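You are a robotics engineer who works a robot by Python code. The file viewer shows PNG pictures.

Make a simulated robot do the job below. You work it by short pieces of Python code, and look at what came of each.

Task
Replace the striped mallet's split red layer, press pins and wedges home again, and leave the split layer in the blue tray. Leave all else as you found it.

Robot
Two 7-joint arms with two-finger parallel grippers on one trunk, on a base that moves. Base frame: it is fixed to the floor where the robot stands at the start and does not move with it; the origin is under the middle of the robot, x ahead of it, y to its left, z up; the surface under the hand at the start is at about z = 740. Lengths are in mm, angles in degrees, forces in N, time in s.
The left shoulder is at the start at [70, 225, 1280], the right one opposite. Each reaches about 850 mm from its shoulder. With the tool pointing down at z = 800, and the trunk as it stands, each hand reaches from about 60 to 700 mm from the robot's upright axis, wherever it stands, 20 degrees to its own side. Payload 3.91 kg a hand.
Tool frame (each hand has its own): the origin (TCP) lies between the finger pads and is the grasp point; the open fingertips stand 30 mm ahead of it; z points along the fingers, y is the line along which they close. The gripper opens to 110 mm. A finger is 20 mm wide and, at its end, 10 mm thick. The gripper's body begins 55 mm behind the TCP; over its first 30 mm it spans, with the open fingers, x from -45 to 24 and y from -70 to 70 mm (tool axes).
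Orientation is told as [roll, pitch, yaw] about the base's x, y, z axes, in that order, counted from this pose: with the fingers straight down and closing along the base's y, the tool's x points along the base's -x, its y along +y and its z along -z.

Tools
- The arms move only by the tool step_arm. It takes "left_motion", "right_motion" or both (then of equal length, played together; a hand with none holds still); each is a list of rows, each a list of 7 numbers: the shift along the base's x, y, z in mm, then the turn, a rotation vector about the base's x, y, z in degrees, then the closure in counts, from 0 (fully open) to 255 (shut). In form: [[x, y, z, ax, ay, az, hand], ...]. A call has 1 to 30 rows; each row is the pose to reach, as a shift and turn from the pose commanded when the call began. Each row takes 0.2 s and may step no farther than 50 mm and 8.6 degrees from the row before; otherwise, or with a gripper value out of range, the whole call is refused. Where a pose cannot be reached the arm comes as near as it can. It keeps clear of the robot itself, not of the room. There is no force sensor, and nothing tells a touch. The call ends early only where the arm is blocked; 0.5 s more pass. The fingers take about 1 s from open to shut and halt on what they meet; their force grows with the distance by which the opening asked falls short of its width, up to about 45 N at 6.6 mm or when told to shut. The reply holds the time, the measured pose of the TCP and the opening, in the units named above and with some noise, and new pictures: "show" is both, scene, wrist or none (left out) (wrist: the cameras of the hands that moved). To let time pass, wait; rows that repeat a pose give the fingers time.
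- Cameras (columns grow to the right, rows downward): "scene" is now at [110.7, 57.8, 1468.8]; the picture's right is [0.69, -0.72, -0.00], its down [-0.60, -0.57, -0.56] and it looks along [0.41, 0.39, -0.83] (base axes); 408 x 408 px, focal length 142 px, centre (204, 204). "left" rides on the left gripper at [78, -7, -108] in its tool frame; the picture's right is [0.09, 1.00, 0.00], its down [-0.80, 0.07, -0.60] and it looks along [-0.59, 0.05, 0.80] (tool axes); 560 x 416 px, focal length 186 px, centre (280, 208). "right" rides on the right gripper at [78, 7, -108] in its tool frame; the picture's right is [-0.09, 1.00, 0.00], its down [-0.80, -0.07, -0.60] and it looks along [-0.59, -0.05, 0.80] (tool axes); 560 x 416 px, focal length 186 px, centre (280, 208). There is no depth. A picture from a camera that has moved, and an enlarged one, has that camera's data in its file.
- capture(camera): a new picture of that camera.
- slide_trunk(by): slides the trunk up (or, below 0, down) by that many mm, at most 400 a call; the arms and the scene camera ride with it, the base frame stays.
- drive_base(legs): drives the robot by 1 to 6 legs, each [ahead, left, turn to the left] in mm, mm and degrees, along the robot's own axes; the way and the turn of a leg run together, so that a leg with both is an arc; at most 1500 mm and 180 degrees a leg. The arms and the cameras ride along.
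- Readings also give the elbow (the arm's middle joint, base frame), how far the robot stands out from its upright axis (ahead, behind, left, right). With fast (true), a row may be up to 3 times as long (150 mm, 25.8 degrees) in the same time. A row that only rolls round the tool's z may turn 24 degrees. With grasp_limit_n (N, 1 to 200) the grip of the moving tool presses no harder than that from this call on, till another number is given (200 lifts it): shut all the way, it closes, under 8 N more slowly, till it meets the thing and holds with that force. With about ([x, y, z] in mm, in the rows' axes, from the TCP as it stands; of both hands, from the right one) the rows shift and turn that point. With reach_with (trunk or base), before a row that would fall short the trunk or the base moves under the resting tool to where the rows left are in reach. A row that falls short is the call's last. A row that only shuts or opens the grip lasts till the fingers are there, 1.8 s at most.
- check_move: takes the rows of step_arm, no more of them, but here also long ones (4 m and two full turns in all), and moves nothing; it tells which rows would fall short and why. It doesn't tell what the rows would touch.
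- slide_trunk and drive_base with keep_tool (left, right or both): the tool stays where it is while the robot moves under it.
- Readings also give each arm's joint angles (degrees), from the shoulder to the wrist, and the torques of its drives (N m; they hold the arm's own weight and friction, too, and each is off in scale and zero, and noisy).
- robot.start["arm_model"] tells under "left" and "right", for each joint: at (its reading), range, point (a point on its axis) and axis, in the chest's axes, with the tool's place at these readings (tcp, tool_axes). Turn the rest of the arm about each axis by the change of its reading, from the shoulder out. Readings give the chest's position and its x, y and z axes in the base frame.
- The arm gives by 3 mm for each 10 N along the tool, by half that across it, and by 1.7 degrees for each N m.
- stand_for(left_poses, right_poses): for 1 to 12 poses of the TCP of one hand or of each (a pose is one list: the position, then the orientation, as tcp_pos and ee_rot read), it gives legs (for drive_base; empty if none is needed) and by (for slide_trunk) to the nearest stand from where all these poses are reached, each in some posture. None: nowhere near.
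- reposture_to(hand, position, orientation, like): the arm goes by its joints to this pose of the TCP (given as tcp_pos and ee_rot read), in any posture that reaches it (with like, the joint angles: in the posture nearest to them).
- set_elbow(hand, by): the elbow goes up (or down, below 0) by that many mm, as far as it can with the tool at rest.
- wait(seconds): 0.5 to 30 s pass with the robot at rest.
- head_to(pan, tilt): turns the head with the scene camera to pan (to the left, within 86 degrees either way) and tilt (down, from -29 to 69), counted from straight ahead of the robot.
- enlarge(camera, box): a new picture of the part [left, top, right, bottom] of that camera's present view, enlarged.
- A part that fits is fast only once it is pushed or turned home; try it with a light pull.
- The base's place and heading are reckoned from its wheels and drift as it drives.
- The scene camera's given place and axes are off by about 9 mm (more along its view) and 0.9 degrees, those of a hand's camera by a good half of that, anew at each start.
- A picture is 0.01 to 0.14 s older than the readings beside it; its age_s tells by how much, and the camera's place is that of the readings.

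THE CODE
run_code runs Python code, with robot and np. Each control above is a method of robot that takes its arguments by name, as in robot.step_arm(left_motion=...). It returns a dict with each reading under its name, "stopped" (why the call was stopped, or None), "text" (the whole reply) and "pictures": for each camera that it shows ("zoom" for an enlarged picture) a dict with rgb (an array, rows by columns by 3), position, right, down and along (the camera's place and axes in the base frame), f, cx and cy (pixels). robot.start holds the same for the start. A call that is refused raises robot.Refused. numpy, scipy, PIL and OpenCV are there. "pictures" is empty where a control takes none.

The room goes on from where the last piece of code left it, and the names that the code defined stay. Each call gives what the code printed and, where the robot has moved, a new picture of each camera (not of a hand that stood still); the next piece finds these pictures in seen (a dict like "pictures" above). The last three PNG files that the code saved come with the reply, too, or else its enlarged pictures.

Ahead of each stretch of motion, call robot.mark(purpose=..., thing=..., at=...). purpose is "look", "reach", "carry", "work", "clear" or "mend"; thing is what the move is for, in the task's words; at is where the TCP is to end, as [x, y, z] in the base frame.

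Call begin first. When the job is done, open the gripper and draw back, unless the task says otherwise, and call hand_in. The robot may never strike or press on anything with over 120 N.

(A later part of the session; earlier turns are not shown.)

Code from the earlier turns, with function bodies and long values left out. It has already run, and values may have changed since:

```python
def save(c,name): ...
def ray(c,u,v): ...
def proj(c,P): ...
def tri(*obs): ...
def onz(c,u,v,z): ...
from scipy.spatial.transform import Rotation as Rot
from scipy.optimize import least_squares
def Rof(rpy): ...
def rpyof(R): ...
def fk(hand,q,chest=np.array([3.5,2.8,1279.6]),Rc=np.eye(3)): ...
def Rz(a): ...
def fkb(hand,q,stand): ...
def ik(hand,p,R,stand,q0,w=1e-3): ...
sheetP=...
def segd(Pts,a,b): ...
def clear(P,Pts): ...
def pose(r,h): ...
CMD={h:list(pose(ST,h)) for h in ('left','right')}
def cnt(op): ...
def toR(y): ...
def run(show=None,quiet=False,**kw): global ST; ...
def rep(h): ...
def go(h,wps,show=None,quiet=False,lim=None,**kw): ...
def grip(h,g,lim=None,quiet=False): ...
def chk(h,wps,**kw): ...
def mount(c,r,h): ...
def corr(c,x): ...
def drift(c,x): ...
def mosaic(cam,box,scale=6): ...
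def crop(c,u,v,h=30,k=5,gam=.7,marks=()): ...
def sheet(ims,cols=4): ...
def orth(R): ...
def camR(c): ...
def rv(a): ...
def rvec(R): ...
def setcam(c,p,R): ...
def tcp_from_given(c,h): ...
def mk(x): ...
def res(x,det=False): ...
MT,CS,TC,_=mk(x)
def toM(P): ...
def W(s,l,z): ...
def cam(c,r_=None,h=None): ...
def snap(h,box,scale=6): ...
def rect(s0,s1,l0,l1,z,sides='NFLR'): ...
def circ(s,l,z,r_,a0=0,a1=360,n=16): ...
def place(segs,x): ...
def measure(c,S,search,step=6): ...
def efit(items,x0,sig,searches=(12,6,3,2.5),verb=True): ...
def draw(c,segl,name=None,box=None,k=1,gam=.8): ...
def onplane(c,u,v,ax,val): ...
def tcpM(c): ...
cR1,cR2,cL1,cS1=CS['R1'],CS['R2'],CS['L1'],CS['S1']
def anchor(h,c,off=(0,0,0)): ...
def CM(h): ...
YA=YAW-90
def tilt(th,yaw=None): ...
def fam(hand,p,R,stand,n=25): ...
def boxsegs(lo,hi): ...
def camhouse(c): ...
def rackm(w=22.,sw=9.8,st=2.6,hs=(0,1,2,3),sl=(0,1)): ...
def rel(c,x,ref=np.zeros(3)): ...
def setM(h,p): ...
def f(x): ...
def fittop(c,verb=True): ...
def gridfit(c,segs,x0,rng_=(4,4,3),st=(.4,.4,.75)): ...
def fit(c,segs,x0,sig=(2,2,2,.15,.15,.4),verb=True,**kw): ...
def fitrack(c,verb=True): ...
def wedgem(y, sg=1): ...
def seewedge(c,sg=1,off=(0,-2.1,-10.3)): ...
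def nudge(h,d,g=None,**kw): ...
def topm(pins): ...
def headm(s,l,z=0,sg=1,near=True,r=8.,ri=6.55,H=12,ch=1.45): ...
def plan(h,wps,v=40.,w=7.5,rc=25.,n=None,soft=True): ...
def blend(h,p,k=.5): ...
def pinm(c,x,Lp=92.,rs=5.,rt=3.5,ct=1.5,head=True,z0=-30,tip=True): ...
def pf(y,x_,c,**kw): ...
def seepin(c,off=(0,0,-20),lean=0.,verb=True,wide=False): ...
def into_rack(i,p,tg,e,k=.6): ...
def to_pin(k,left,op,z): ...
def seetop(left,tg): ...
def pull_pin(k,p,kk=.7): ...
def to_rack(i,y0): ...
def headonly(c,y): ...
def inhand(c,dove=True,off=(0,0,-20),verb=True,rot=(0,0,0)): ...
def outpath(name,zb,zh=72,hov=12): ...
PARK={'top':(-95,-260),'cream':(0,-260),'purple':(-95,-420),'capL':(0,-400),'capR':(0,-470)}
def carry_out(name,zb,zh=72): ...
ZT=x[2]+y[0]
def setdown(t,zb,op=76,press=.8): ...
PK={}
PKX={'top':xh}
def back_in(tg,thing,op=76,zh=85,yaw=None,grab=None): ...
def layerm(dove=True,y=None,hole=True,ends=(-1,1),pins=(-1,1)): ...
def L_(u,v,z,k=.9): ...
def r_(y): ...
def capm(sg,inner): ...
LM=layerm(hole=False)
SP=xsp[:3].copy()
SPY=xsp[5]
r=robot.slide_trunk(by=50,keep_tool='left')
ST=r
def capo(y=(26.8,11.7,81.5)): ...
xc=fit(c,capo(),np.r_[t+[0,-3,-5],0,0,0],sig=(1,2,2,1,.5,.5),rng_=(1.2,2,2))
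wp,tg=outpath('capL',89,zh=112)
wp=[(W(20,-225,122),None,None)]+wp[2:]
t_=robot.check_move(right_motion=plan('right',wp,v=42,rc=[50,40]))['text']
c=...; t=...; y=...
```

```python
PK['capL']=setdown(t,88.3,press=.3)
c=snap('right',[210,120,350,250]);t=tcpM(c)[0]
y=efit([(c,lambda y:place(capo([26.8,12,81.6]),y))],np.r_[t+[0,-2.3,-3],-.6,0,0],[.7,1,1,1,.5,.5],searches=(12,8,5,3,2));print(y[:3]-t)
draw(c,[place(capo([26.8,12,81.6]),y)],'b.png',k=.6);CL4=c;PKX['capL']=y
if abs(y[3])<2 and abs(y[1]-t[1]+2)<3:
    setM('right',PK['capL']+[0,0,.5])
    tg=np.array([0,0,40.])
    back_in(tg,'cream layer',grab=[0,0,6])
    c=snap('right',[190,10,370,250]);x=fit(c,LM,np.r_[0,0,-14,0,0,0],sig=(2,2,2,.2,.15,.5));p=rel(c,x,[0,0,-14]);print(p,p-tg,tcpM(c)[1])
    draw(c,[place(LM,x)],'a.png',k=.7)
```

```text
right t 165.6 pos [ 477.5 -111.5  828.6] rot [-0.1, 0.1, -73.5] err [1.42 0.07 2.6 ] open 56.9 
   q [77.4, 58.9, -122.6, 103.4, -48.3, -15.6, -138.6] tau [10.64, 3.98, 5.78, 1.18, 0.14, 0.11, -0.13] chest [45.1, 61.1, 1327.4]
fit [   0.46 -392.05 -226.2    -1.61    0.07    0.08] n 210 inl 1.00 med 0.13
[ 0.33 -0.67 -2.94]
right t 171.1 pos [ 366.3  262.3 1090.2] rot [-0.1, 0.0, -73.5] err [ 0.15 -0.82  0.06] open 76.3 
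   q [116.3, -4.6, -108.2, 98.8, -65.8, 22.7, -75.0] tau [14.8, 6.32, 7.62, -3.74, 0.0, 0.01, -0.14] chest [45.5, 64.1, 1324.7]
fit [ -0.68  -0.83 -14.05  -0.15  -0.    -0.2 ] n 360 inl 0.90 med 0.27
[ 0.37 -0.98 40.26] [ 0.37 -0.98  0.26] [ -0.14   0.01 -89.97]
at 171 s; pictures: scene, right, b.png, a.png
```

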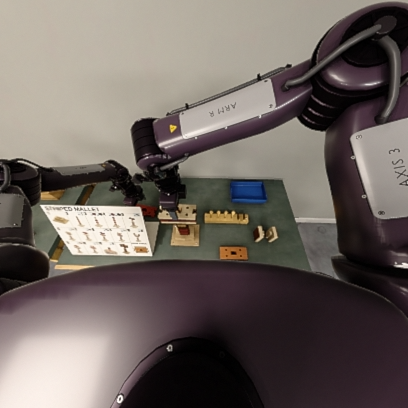

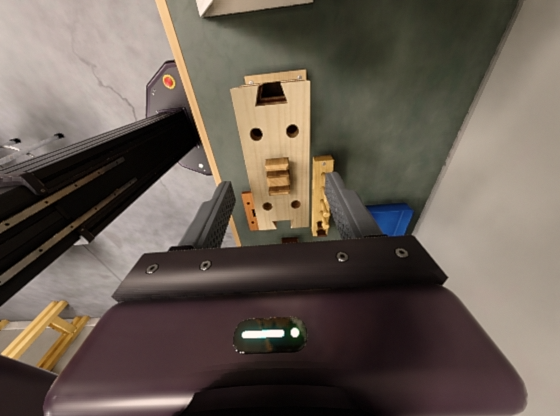

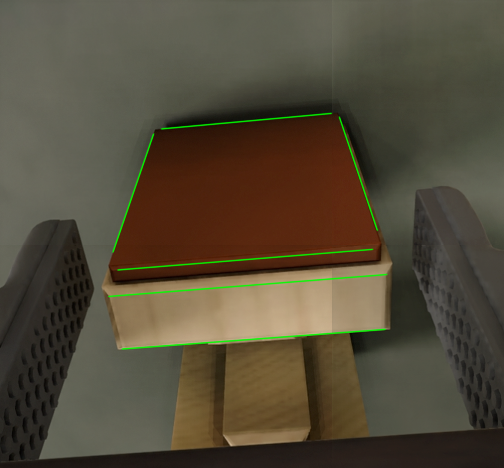

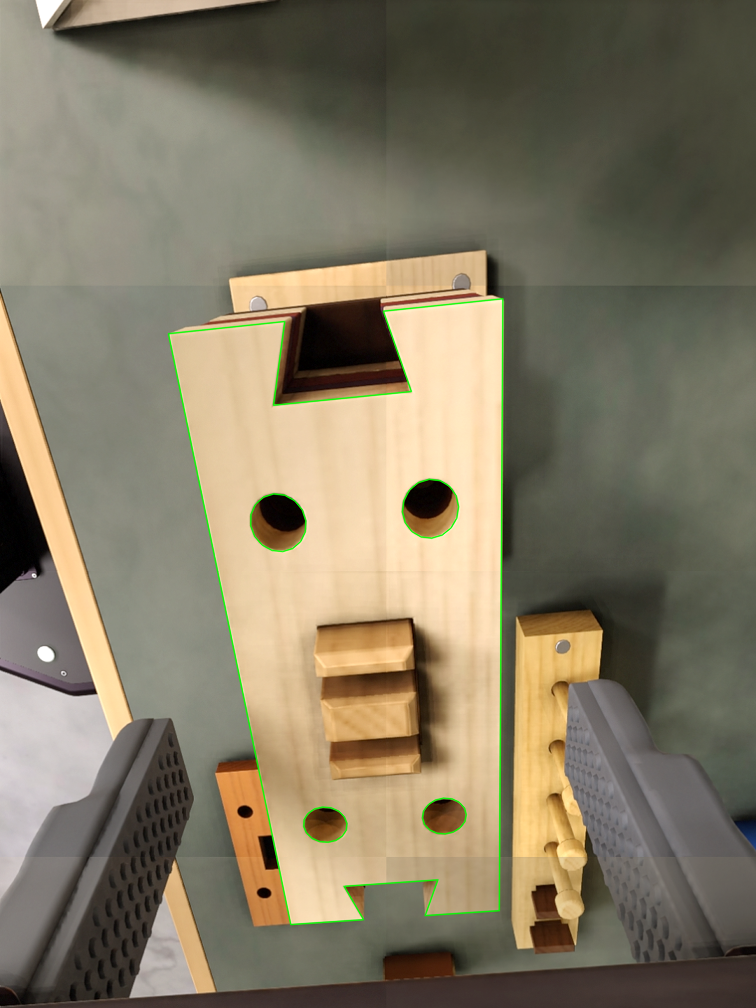

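```python
def take_layer(ztop,c,x,p,name):
    yaw=rpyof(CMD['right'][1])[2]+.8*(x[5]-.28-(tcpM(c)[1][2]+90))
    blend('right',p,.7);tg=np.array([0,0,ztop+20.])
    go('right',[(W(*tg),yaw,cnt(68))],n=6,quiet=True)
    c=snap('right',[180,10,380,250]);x=fit(c,LM,np.r_[0,0,ztop,0,0,0],sig=(2,2,2,.2,.15,.5));p=rel(c,x,[0,0,ztop]);print(p-tg)
    blend('right',p,.75)
    if np.abs(p-tg).max()>.8: go('right',[(W(*tg),None,cnt(62))],n=1,quiet=True)
    grip('right',255)
    robot.mark(purpose='work',thing="lift the "+name+" off the tenon",at=W(0,0,52).tolist())
    go('right',[(W(0,0,52),None,None)],v=9,soft=False)
    c=snap('right',[170,10,390,250]);xh=inhand(c,True)
    draw(c,[place(layerm(),xh)],'a.png',k=.5);draw(snap('scene',[135,165,215,255]),[],'b.png',k=1.5)
    return c,xh
c,xh=take_layer(-14,c,x,p,'cream layer')
```

```text
fit [  0.32  -0.31 -13.52  -0.31  -0.06  -0.16] n 387 inl 0.83 med 0.35
[-0.11  0.36  0.67]
right t 174.0 pos [ 365.4  263.2 1058. ] rot [-0.1, -0.2, -73.8] err [-0.6  -0.15  1.36] open 56.8 
   q [112.7, -6.3, -111.1, 97.5, -63.7, 19.2, -74.7] tau [13.96, 4.76, 7.08, -3.05, 0.21, 0.21, -0.15] chest [45.4, 63.9, 1324.7]
right t 175.8 pos [ 366.8  263.  1102.2] rot [-0.2, -0.2, -73.7] err [ 0.65 -0.12  0.06] open 56.8 
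   q [117.2, -4.6, -107.0, 98.1, -67.1, 24.1, -75.3] tau [14.68, 6.48, 7.5, -4.43, 0.02, 0.17, -0.2] chest [45.5, 64.1, 1324.7]
fit [ 0.85 -0.82 30.72 -0.35 -0.01 -0.01] n 495 inl 0.81 med 0.44
layer in hand [ -0.18  -0.56 -21.04] tilt [-0.35 -0.01] yaw -0.01017167362612389 hand yaw -0.18310039471069217
at 176 s; pictures: scene, right, a.png, b.png
```

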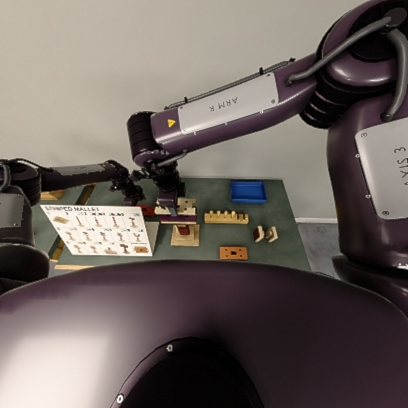

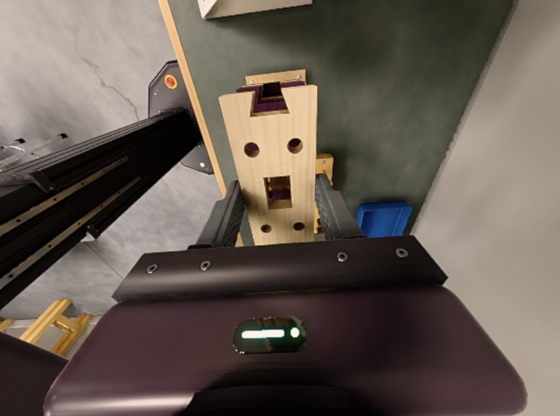

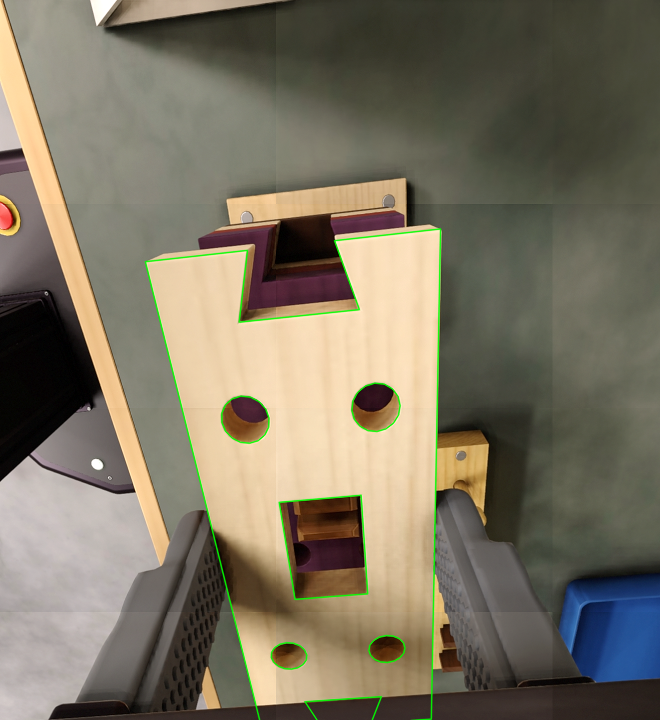

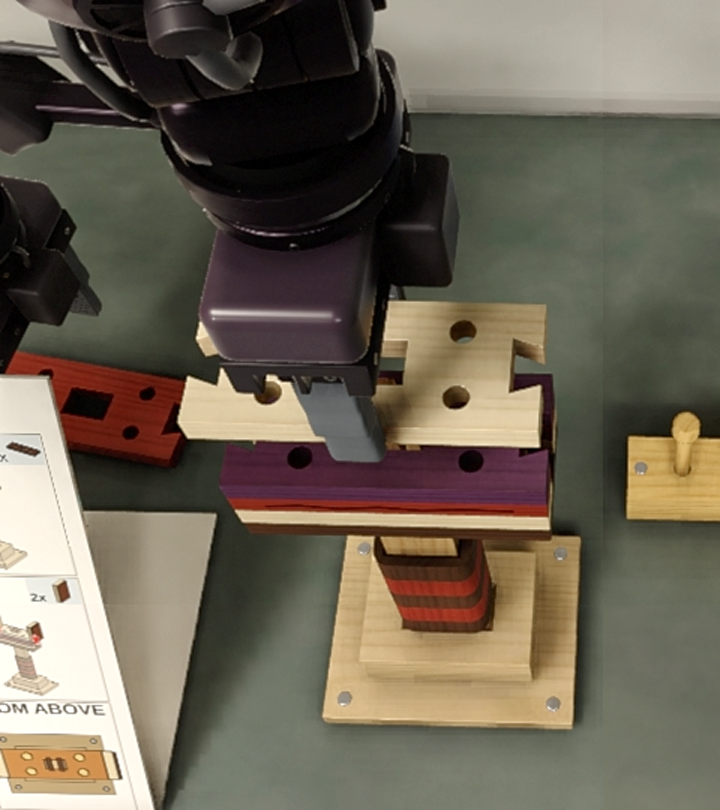

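```python
def park_layer(name,xh,c):
    zb=14-(xh[2]-tcpM(c)[0][2]);blend('right',tcpM(c)[0],.3)
    c,t=carry_out(name,zb,zh=60)
    PK[name]=setdown(t,zb,press=0.)
    c=snap('right',[170,10,390,250]);xh=inhand(c,True);PKX[name]=xh
    draw(c,[place(layerm(),xh)],'b.png',k=.4)
def over_stack(ztop,name):
    tg=np.array([0,0,40.])
    back_in(tg,name,grab=[0,0,ztop+20],zh=75)
    c=snap('right',[190,10,370,250]);x=fit(c,LM,np.r_[0,0,ztop,0,0,0],sig=(2,2,2,.2,.15,.5));p=rel(c,x,[0,0,ztop]);print(p,p-tg,tcpM(c)[1])
    draw(c,[place(LM,x)],'a.png',k=.6);return c,x,p
park_layer('cream',xh,c)
c,x,p=over_stack(-28,'purple layer')
```

```text
right t 179.5 pos [438.8  14.3 786.5] rot [-0.1, -0.1, -73.7] err [-1.13  0.5   1.47] open 56.8 
   q [72.8, 33.7, -124.4, 96.0, -47.1, -18.5, -119.2] tau [14.59, 2.6, 6.13, 1.57, 0.15, 0.08, -0.15] chest [45.5, 61.3, 1324.8]
believed [  -1.05 -259.94 -264.86] [-1.05  0.06  0.24]
right t 180.7 pos [439.7  14.5 774.2] rot [-0.1, -0.1, -73.8] err [0.48 0.86 1.17] open 56.8 
   q [71.4, 32.6, -124.7, 93.6, -45.7, -18.3, -120.1] tau [13.89, 2.87, 5.75, 1.29, 0.34, 0.24, -0.26] chest [45.2, 61.2, 1324.8]
fit [  -0.43 -260.73 -297.     -0.2    -0.37   -0.09] n 492 inl 0.83 med 0.41
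layer in hand [  0.09  -0.87 -20.4 ] tilt [-0.2  -0.37] yaw -0.08862368095764661 hand yaw -0.22910406886828127
right t 185.9 pos [ 366.7  263.4 1091.3] rot [0.1, 0.1, -73.7] err [0.55 0.28 1.16] open 75.7 
   q [113.7, -4.1, -106.0, 98.0, -69.0, 20.7, -76.2] tau [14.07, 5.84, 7.41, -3.97, 0.2, 0.02, -0.22] chest [45.6, 63.1, 1324.5]
fit [ -0.2    0.06 -27.79  -0.12  -0.15   0.19] n 340 inl 0.83 med 0.45
[ 0.44 -0.1  40.35] [ 0.44 -0.1   0.35] [  0.06   0.05 -90.19]
at 186 s; pictures: scene, right, b.png, a.png
```

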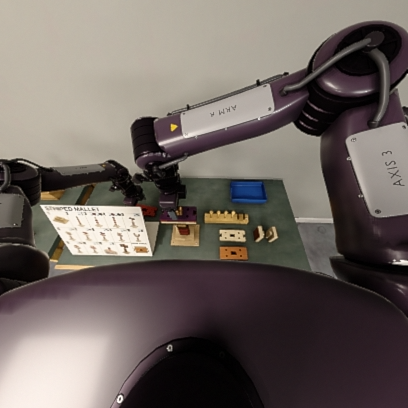

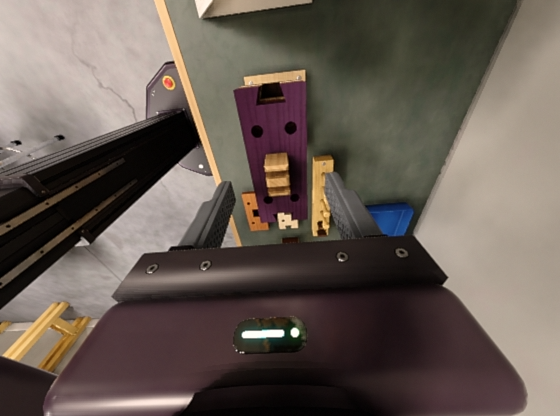

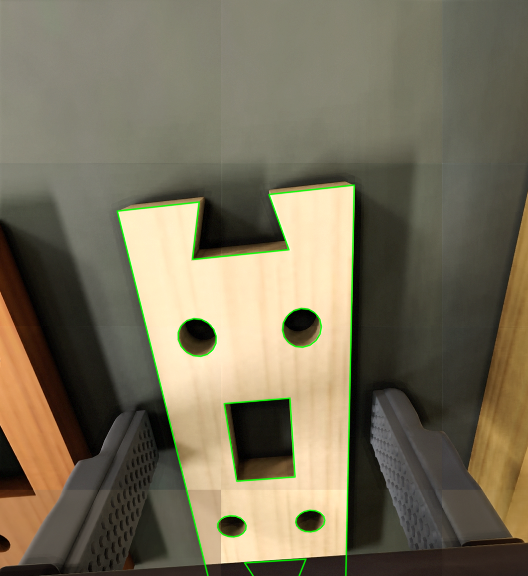

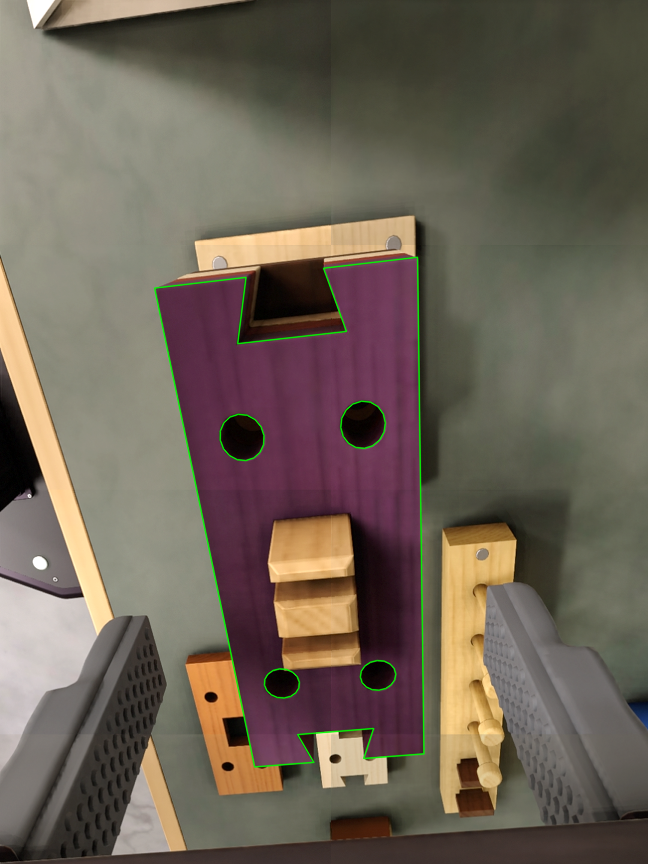

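```python
c,xh=take_layer(-28,c,x,p,'purple layer')
PARK['purple']=(-112,-420)
wp,tg=outpath('purple',34,60);print(robot.check_move(right_motion=plan('right',wp,v=42,rc=[20,50,40]))['text'])
```

```text
fit [ -0.2   -0.9  -27.36  -0.07  -0.48   0.09] n 384 inl 0.65 med 0.64
[-0.26 -0.04  1.08]
right t 189.5 pos [ 365.8  263.6 1040.5] rot [-0.3, -0.1, -73.7] err [-0.35  0.48 -1.64] open 57.2 
   q [108.5, -6.2, -110.5, 96.1, -65.7, 16.0, -76.4] tau [15.01, 4.72, 7.77, -3.24, 0.11, 0.07, -0.2] chest [45.6, 63.4, 1324.5]
right t 191.8 pos [ 366.7  263.6 1100.5] rot [-0.3, -0.1, -73.7] err [ 0.55  0.48 -1.64] open 57.2 
   q [115.6, -4.0, -105.6, 97.8, -69.2, 22.9, -76.3] tau [15.06, 5.24, 7.56, -4.17, 0.01, 0.23, -0.21] chest [46.5, 63.3, 1323.7]
fit [ 0.55 -0.6  30.89 -0.41  0.16  0.14] n 479 inl 0.74 med 0.45
layer in hand [ -0.16  -0.71 -19.22] tilt [-0.41  0.16] yaw 0.1399771826147466 hand yaw -0.21051931317062156
every row is in reach
at 192 s; pictures: scene, right, a.png, b.png
```

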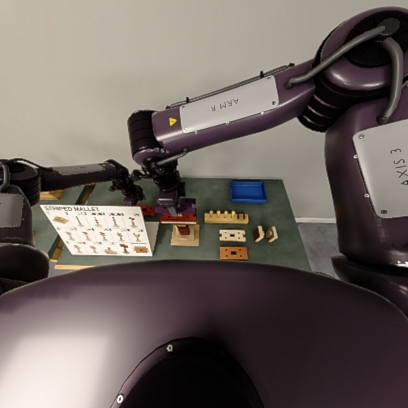

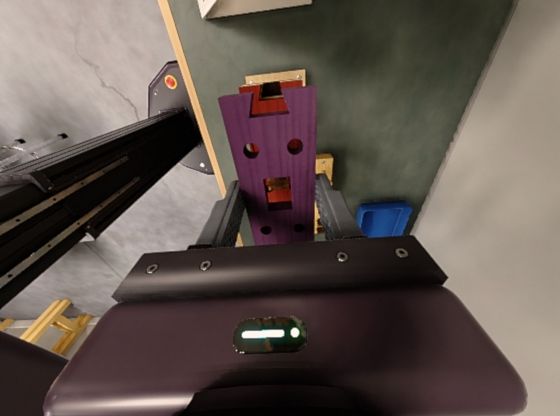

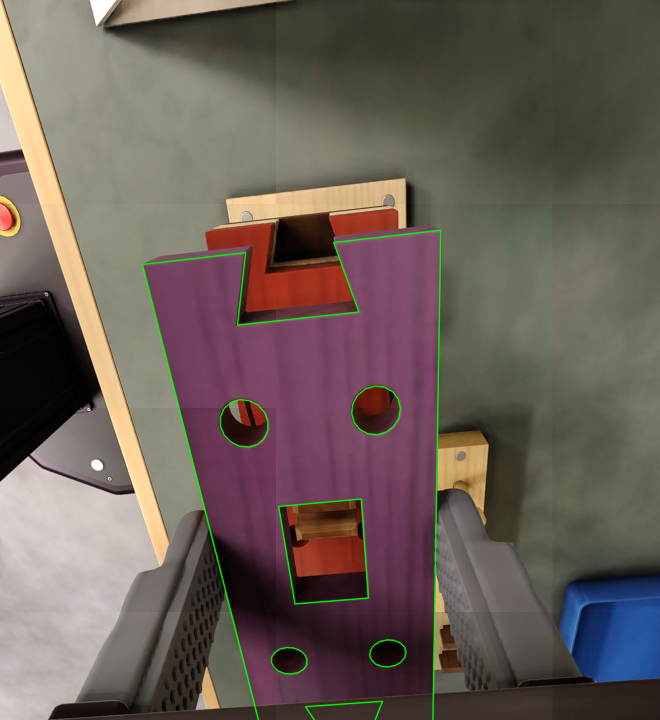

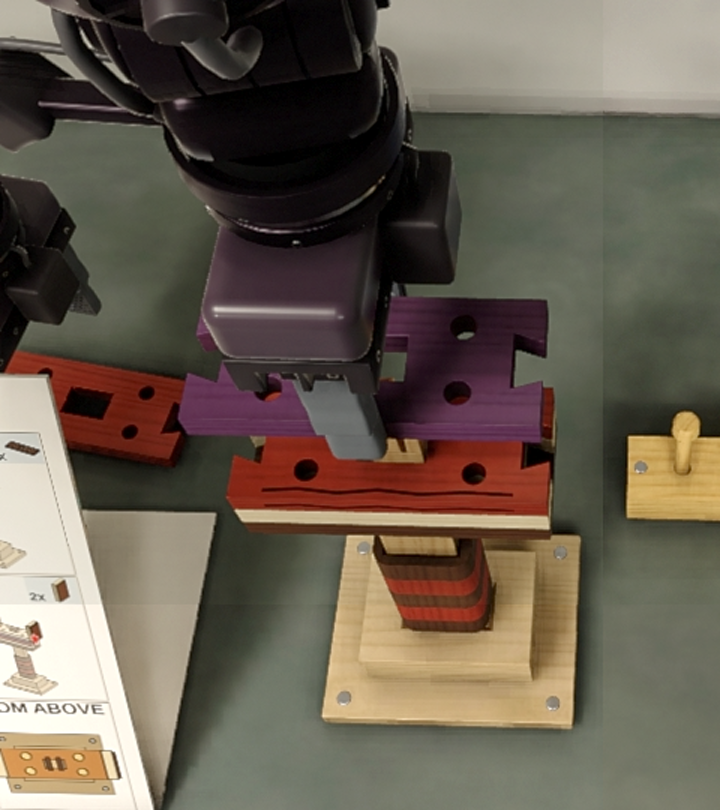

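```python
park_layer('purple',xh,c)
c,x,p=over_stack(-42,'split red layer')
```

```text
right t 196.5 pos [ 377.8 -173.4  781.6] rot [-0.3, 0.0, -73.7] err [-0.14 -2.   -1.62] open 57.2 
   q [63.4, 70.4, -124.6, 110.2, -33.6, -25.9, -150.0] tau [6.95, 5.84, 4.43, 2.11, 0.12, 0.08, -0.14] chest [46.4, 59.5, 1323.7]
believed [-112.65 -421.56 -268.55] [-0.65 -1.56 -1.63]
right t 197.8 pos [ 378.7 -171.6  772.5] rot [-0.2, 0.0, -73.7] err [0.89 0.98 1.28] open 57.2 
   q [62.0, 68.5, -124.7, 108.0, -32.0, -25.5, -150.0] tau [6.99, 6.7, 4.11, 2.49, 0.09, 0.06, -0.17] chest [46.4, 59.7, 1323.8]
fit [-112.15 -421.36 -297.8    -0.27   -0.05    0.11] n 468 inl 0.80 med 0.41
layer in hand [ -0.41  -0.68 -19.56] tilt [-0.27 -0.05] yaw 0.11460985466836468 hand yaw -0.24543022731880626
right t 203.6 pos [ 364.7  265.1 1089.6] rot [-0.1, 0.1, -73.7] err [-1.45  1.98 -0.54] open 75.9 
   q [115.1, -4.9, -107.3, 97.8, -67.0, 22.0, -75.3] tau [14.94, 5.91, 7.66, -3.66, 0.01, 0.06, -0.13] chest [44.5, 63.7, 1324.9]
fit [ -0.63  -0.95 -42.3   -0.15  -0.2    0.14] n 326 inl 0.94 med 0.47
[ 0.52  2.99 39.51] [ 0.52  2.99 -0.49] [ -0.09   0.09 -90.21]
at 204 s; pictures: scene, right, b.png, a.png
```

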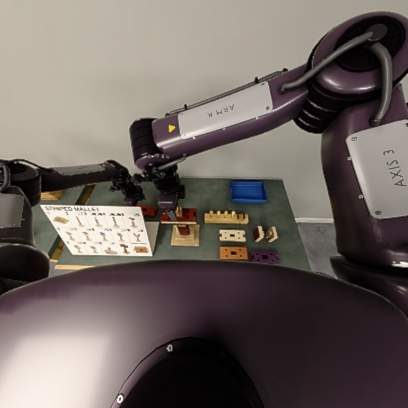

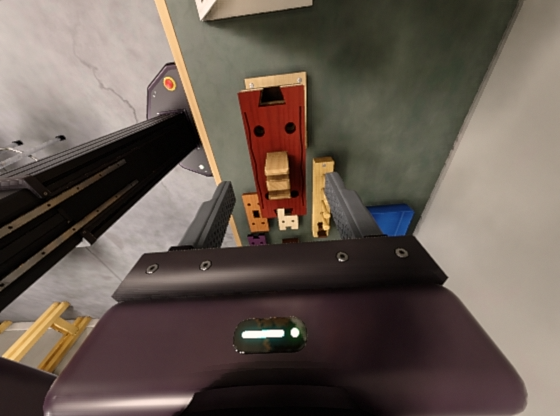

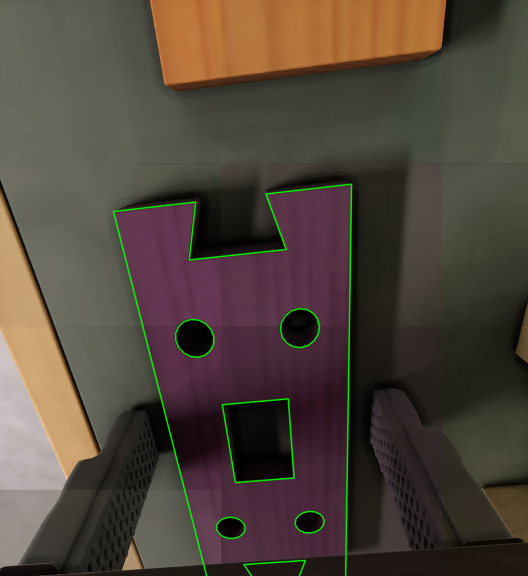

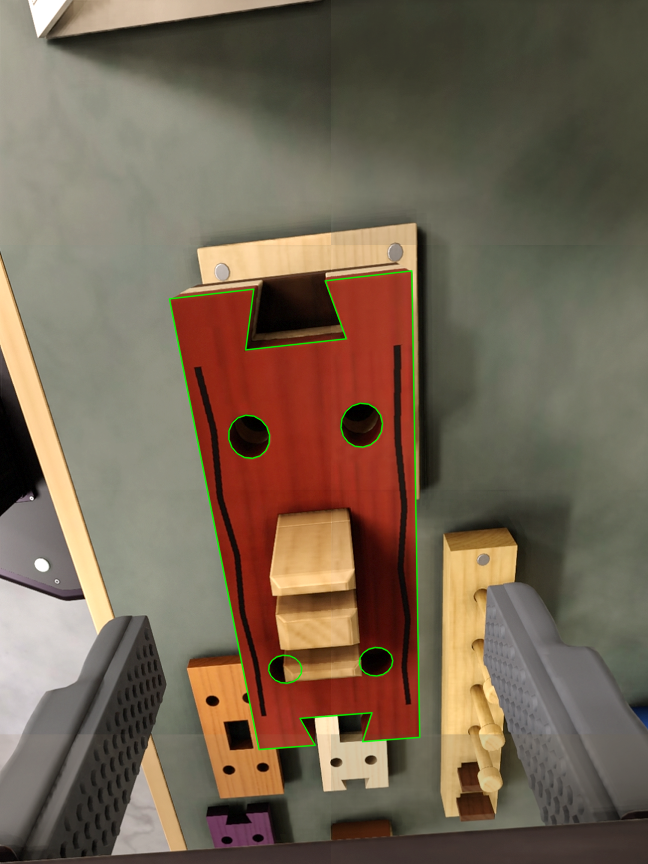

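```python
c,xh=take_layer(-42,c,x,p,'split red layer')
for z in (-272,-277,-282): print(z,[onplane(cR1,*uv,2,z) for uv in [(50,843),(443,812),(165,1038)]])
print('tray',[toM(tri((cR1,*a),(cS1,*b))[0]) for a,b in [((52,843),(838,183)),((440,813),(617,179)),((166,1038),(816,78))]])
print('foot',onplane(cR1,95,808,2,ZT),onplane(cR1,452,784,2,ZT))
print(onplane(CS['R0b'],490,552,2,-272),onplane(CS['R0b'],570,730,2,-272),onplane(CS['R0b'],268,828,2,-272),onplane(CS['R0b'],157,675,2,-272))
```

```text
fit [ -0.14  -0.26 -42.32  -0.34  -0.41   0.18] n 376 inl 0.80 med 0.41
[-0.03  0.05  1.19]
right t 208.3 pos [ 366.5  261.9 1029.4] rot [-0.2, 0.1, -73.6] err [ 0.35 -1.22  1.26] open 57.0 
   q [108.6, -6.8, -113.0, 96.2, -62.8, 15.6, -75.8] tau [14.2, 4.73, 6.75, -3.07, 0.03, 0.17, -0.17] chest [44.4, 63.6, 1325.0]
right t 210.7 pos [ 366.   262.8 1103.3] rot [-0.2, 0.0, -73.6] err [-0.15 -0.32  1.16] open 57.0 
   q [116.1, -3.9, -105.9, 98.2, -68.5, 23.2, -75.9] tau [14.7, 5.99, 7.63, -4.31, 0.07, 0.19, -0.2] chest [44.6, 63.6, 1324.9]
fit [ 0.12 -0.4  32.5  -0.24 -0.14  0.11] n 496 inl 0.73 med 0.60
layer in hand [ -0.2    0.19 -20.74] tilt [-0.24 -0.14] yaw 0.11118493432930547 hand yaw -0.1042829584126963
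-272 [array([ 225.3 , -485.62, -272.  ]), array([ 223.36, -267.74, -272.  ]), array([ 356.93, -483.77, -272.  ])]
-277 [array([ 227.47, -489.94, -277.  ]), array([ 225.51, -270.09, -277.  ]), array([ 360.28, -488.07, -277.  ])]
-282 [array([ 229.63, -494.25, -282.  ]), array([ 227.66, -272.43, -282.  ]), array([ 363.63, -492.37, -282.  ])]
tray [array([ 228.47, -490.95, -279.87]), array([ 223.79, -269.53, -273.6 ]), array([ 370.04, -499.38, -289.35])]
foot [ 223.43 -483.37 -312.14] [ 224.29 -276.21 -312.14]
[ 222.96 -271.97 -272.  ] [ 357.75 -272.06 -272.  ] [ 359.34 -485.49 -272.  ] [ 224.74 -487.84 -272.  ]
at 211 s; pictures: scene, right, a.png, b.png
```

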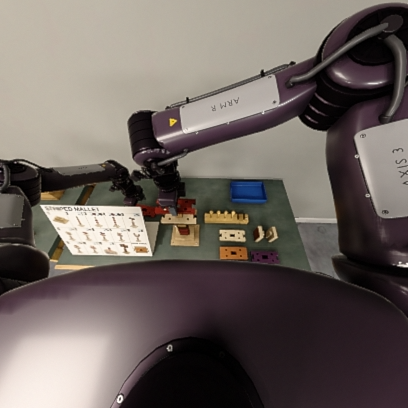

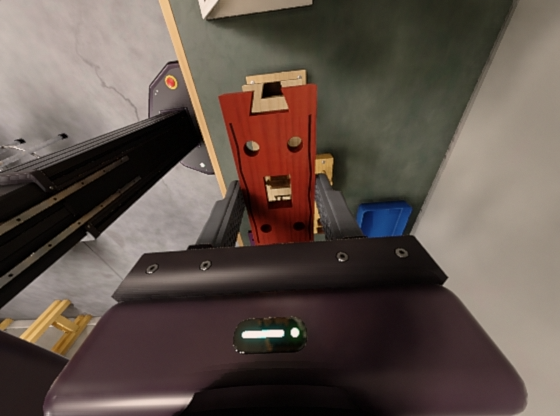

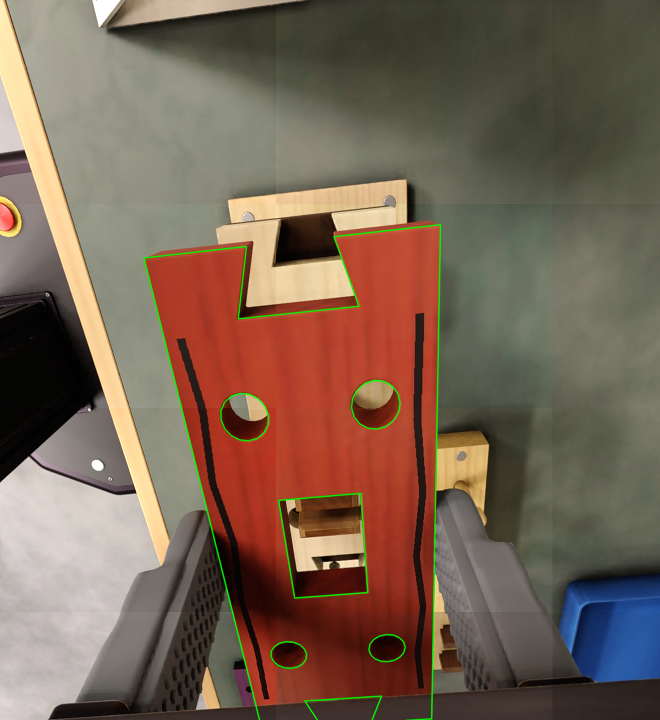

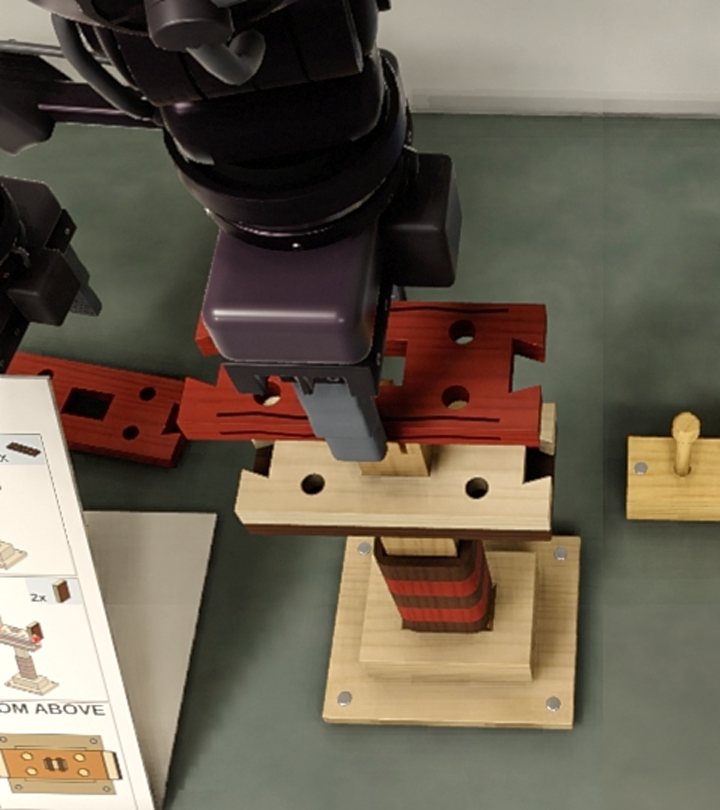

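```python
TR=np.array([286,-378,ZT+3+34.74]);print(W(*TR))
q0=np.array(ST['left_joint angles']);print(q0)
for dz in (-60,-90):
    st=(42,61,17.5,dz)
    for j3 in (-140,-125,-110,-95):
        def f(q):
            P,A,t,Rt=fkb('left',q,st)
            return np.r_[t-W(SP[0],SP[1],-215),Rot.from_matrix(Rt@Rof([0,0,YA+SPY]).T).as_rotvec()*300,q[2]-j3]
        s=least_squares(f,q0);P=fkb('left',s.x,st)[0];print(dz,np.round(s.x),round(clear(P,sheetP)))
    q,e=ik('right',W(*TR),Rof([0,0,YA]),st,np.array([88,16,-130,45,-55,30,-140.]));print('right',np.round(q),e)
blend('right',tcpM(c)[0],.3)
wp=[(W(10,-40,62),None,None),(W(200,-300,20),None,None),(W(TR[0],TR[1],-125),None,None)]
print(robot.check_move(right_motion=plan('right',wp,v=42,rc=[20,80]))['text'])
save(np.zeros((8,8,3),np.uint8),'a.png')
```

```text
[747.66 -18.19 775.74]
[  82.4   42.  -126.1   67.5  -49.1    9.1   20.4]
-60 [ 104.   44. -140.   81.  -52.   16.   27.] 126
-60 [  96.   49. -125.   79.  -61.   10.   21.] 126
-60 [  87.   51. -110.   77.  -68.    3.   16.] 126
-60 [ 78.  53. -95.  75. -74.  -3.  12.] 126
right [  77.    7. -146.   19.  -48.   45. -142.] 0.001991990875501802
-90 [ 109.   45. -140.   84.  -55.   17.   27.] 126
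-90 [ 100.   50. -125.   82.  -64.   11.   21.] 126
-90 [  91.   53. -110.   80.  -71.    4.   17.] 126
-90 [ 82.  54. -95.  78. -78.  -2.  13.] 122
right [  84.   11. -143.   30.  -51.   41. -143.] 3.5609566787156126e-05
every row is in reach
at 211 s; pictures: scene, a.png
```

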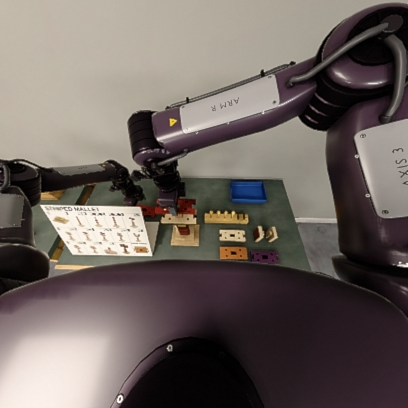

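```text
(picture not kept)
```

```python
robot.mark(purpose='carry',thing="split red layer into the blue tray",at=W(*TR).tolist())
go('right',wp,v=42,rc=[20,80])
c=snap('right',[170,30,400,250],scale=4);t=tcpM(c)[0];print(t)
TRAY=rect(-69,69,-110.5,110.5,0)
draw(c,[place(TRAY,np.r_[292,-378.5,-273,0,0,0]),place(rect(-29,29,-70,70,0),np.r_[t[0],t[1],ZT+3,0,0,0])],'a.png')
```

```text
right t 215.2 pos [748.4 -18.3 925.2] rot [-0.2, 0.1, -73.6] err [ 0.74 -0.11  0.06] open 57.0 
   q [86.9, 13.4, -137.6, 32.6, -56.0, 36.9, -146.7] tau [22.4, 1.06, 2.9, -6.2, 0.04, 0.21, -0.14] chest [47.2, 62.2, 1325.4]
[ 286.81 -378.9  -124.91]
at 215 s; pictures: scene, right, a.png
```

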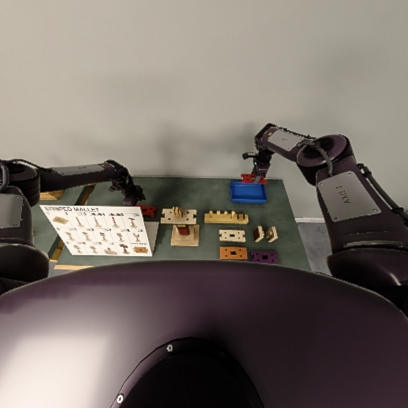

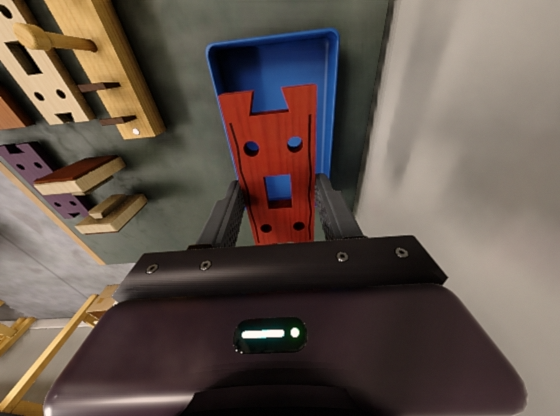

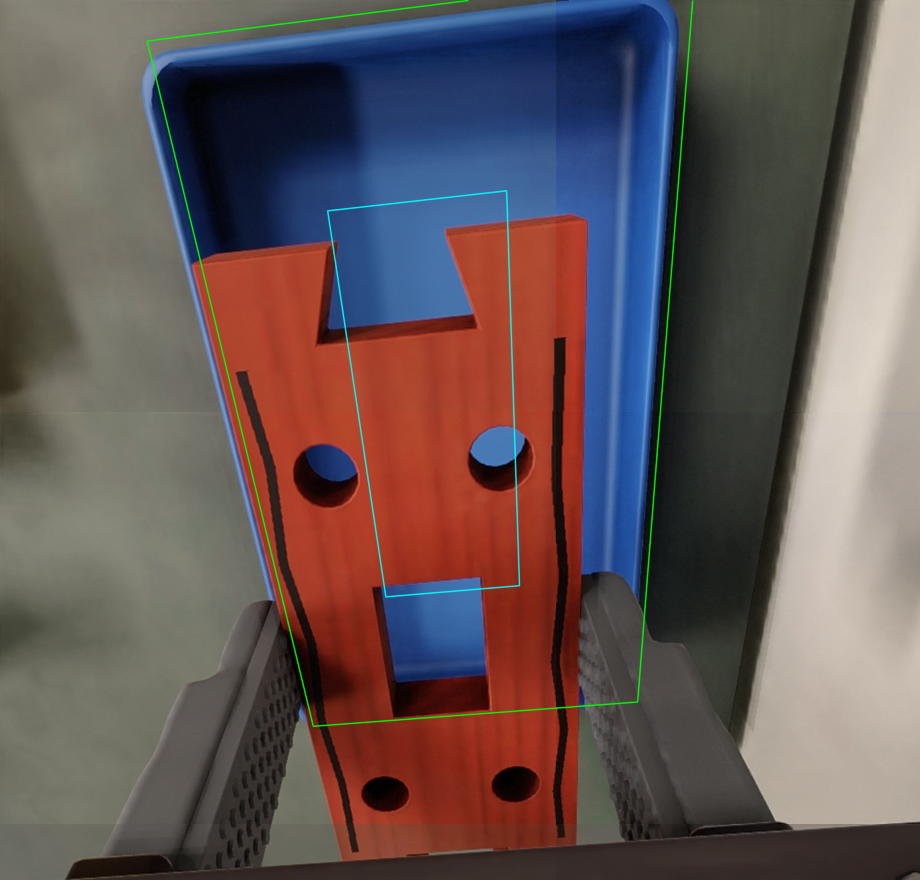

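```python
r=robot.slide_trunk(by=-135,keep_tool='left');ST=r;print(r['stopped']);rep('right');rep('left')
c=snap('right',[170,30,400,250],scale=4);t=tcpM(c)[0];print(t)
setM('right',t)
if abs(t[2]+260)<6:
    go('right',[(W(288,-378.5,-275.3),None,None)],n=5)
    c=snap('right',[170,10,390,250]);t=tcpM(c)[0];print(t);xh=inhand(c,True,off=(0,0,-20.7))
draw(c,[],'a.png',k=.5)
```

```text
None
right t 217.9 pos [748.6 -18.6 790.9] rot [-0.2, 0.1, -73.6] err [   0.94   -0.41 -134.24] open 57.0 
   q [87.2, 13.3, -137.9, 32.7, -55.9, 37.3, -146.5] tau [22.42, 1.68, 2.87, -6.07, 0.14, 0.25, -0.17] chest [46.4, 62.0, 1187.4]
left t 217.9 pos [430.8 555.2 837.2] rot [0.0, -0.2, -83.0] err [-0.94 -1.38  2.06] open 80.0 
   q [101.6, 51.4, -124.7, 83.4, -65.0, 9.9, 21.6] tau [15.87, -2.9, 6.21, -1.11, 0.19, -0.04, -0.06] chest [46.4, 62.0, 1187.4]
[ 286.56 -378.41 -259.51]
right t 219.2 pos [748.9 -16.6 777.2] rot [0.1, 0.1, -73.7] err [-0.82  1.5   2.36] open 57.0 
   q [84.7, 11.9, -139.2, 29.4, -54.0, 38.5, -145.9] tau [20.0, 1.61, 2.24, -5.63, 0.21, 0.06, -0.2] chest [44.5, 62.1, 1188.0]
[ 287.82 -377.36 -273.01]
fit [ 287.77 -377.08 -293.79   -0.1    -0.09    0.1 ] n 499 inl 0.78 med 0.41
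layer in hand [ -0.04   0.28 -20.78] tilt [-0.1  -0.09] yaw 0.1017025839900609 hand yaw -0.1902419177133794
at 219 s; pictures: scene, right, a.png
```

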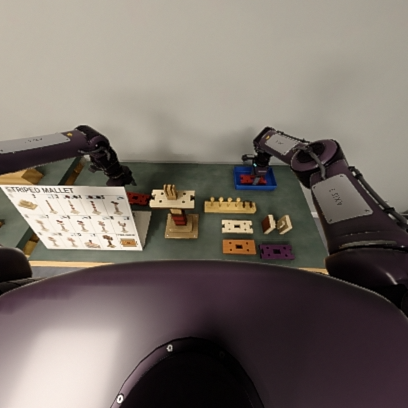

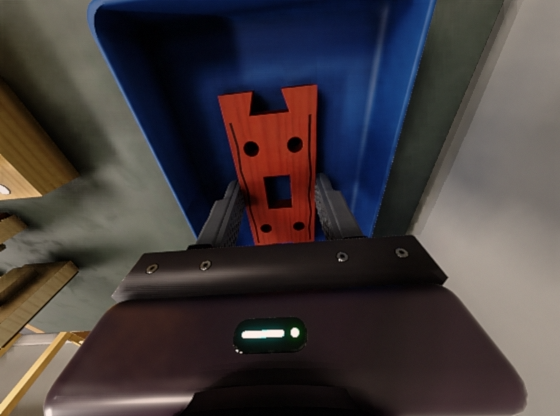

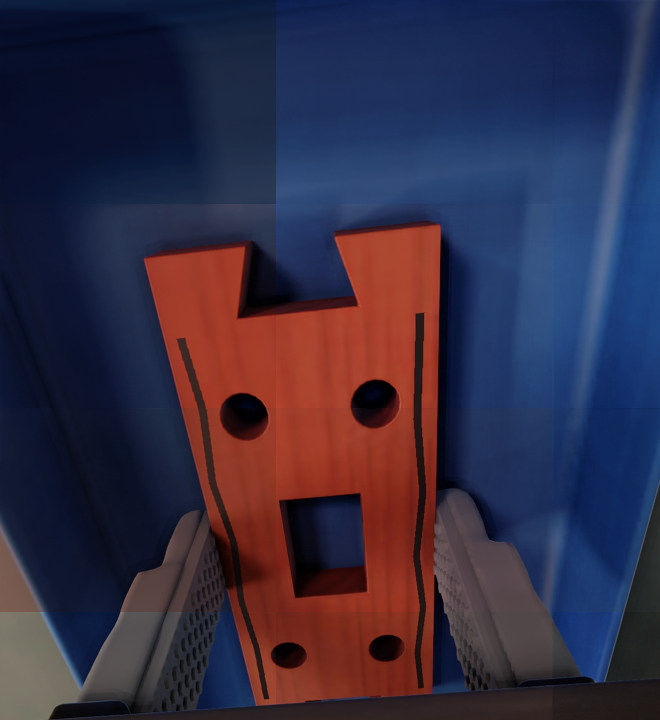

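```python
robot.mark(purpose='clear',thing="split red layer in the blue tray",at=W(288,-378.5,-140).tolist())
grip('right',cnt(70),quiet=True)
r=robot.slide_trunk(by=137,keep_tool='left');ST=r;print(r['stopped']);rep('right');rep('left')
c=snap('right',[170,30,400,250],scale=3);setM('right',tcpM(c)[0]);draw(c,[],'b.png',k=.6)
cl=snap('left',[220,50,350,230]);tl=tcpM(cl);print(tl)
xsp=fit(cl,layerm(),np.r_[SP,0,0,SPY],sig=(3,3,3,.3,.3,1),rng_=(4,4,3));print(xsp[:3]-tl[0])
draw(cl,[place(layerm(),xsp)],'a.png',k=.7)
```

```text
None
right t 222.6 pos [749.8 -18.9 910.5] rot [-0.1, 0.0, -73.7] err [  0.08  -0.8  135.66] open 70.0 
   q [83.4, 11.3, -139.1, 27.7, -53.9, 38.6, -146.5] tau [22.87, 1.36, 2.43, -5.91, 0.13, 0.2, -0.14] chest [46.6, 62.9, 1328.7]
left t 222.6 pos [432.4 556.2 834.8] rot [0.0, -0.2, -82.9] err [ 0.66 -0.38 -0.34] open 80.0 
   q [81.9, 41.9, -126.3, 67.1, -48.5, 9.2, 20.3] tau [16.81, 1.38, 4.75, -0.98, 0.15, -0.06, 0.0] chest [46.6, 62.9, 1328.7]
(array([ 146.27,  261.95, -215.53]), array([  0.01,  -0.14, -99.41]))
fit [ 147.41  262.1  -297.46   -0.04    0.1    -9.65] n 420 inl 0.82 med 0.32
[  1.14   0.15 -81.92]
at 223 s; pictures: scene, right, b.png, a.png
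```

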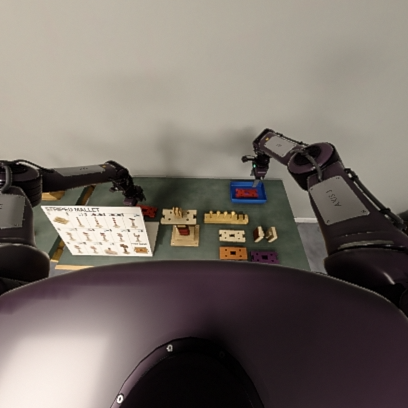

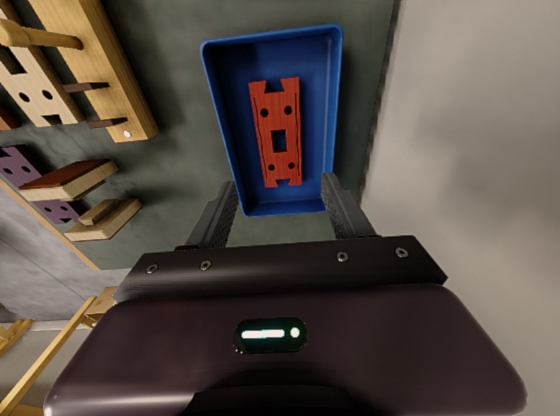

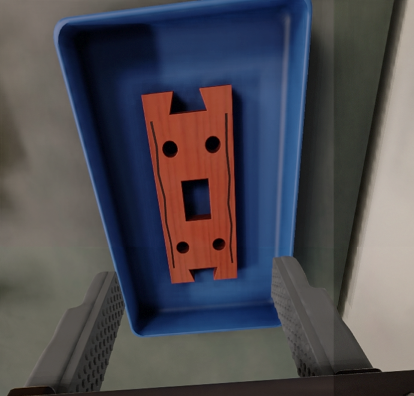

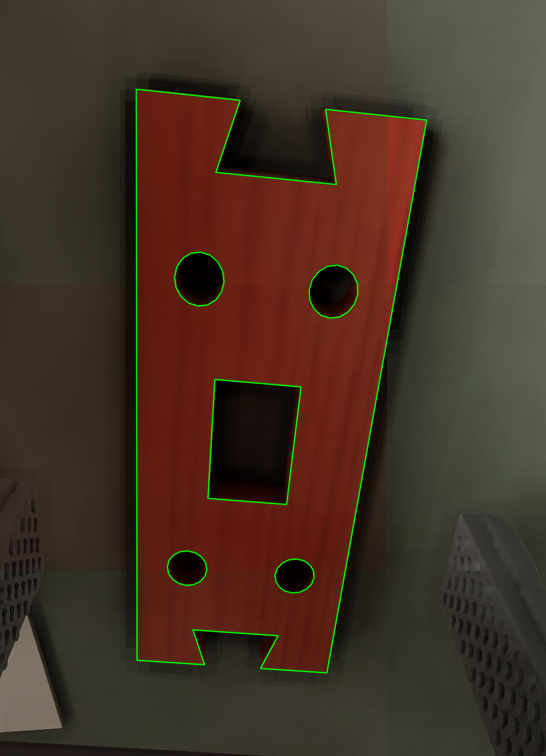

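```python
def both(rowsL,rowsR,force=False):
    N=max(len(rowsL),len(rowsR));rowsL=rowsL+[rowsL[-1]]*(N-len(rowsL));rowsR=rowsR+[rowsR[-1]]*(N-len(rowsR))
    t=robot.check_move(left_motion=rowsL,right_motion=rowsR)['text']
    if 'every row' not in t: print(t);raise RuntimeError('reach')
    return run(left=rowsL,right=rowsR)
blend('left',tl[0],.8)
tgL=xsp[:3]+[0,0,20.7]
rowsL=plan('left',[(W(*tgL),YA+xsp[5],cnt(74))],v=10)
pp=PKX['purple'][:3]
rowsR=plan('right',[(W(pp[0]+30,pp[1],-145),YA,cnt(76)),(W(pp[0],pp[1],-240),None,None)],v=42,rc=40)
robot.mark(purpose='reach',thing="spare red layer (left hand), purple layer (right hand)",at=W(*tgL).tolist())
r=both(rowsL,rowsR)
P=fk('left',r['left_joint angles'],np.array(r['chest position']),np.array(r['chest axes']).T)[0];print('sheet clearance',clear(P,sheetP))
cl=snap('left',[190,10,380,240]);xh=inhand(cl,True,off=(0,0,-20.7))
draw(cl,[place(layerm(),xh)],'a.png',k=.6)
```

```text
left t 226.6 pos [433.  557.8 774.6] rot [-0.1, -0.3, -83.0] err [-0.13  1.53  1.22] open 73.8 
   q [72.1, 34.5, -126.0, 53.0, -43.0, 12.7, 18.6] tau [17.46, 3.89, 3.51, -1.8, 0.11, 0.03, -0.06] chest [44.9, 60.8, 1327.1]
right t 226.6 pos [ 379.1 -173.7  813.2] rot [-0.1, 0.1, -73.7] err [ 0.92 -0.95  3.06] open 74.8 
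   q [67.5, 74.7, -124.7, 115.1, -37.5, -26.3, -149.7] tau [6.23, 5.42, 4.62, 2.07, 0.0, 0.18, -0.12] chest [44.9, 60.8, 1327.1]
sheet clearance 106.5042494781938
fit [ 146.46  264.36 -297.54   -0.25    0.01   -9.63] n 459 inl 0.87 med 0.39
layer in hand [ -0.65   0.87 -21.48] tilt [-0.25  0.01] yaw -9.628974650911344 hand yaw -9.409107564158276
at 227 s; pictures: scene, right, left, a.png
```

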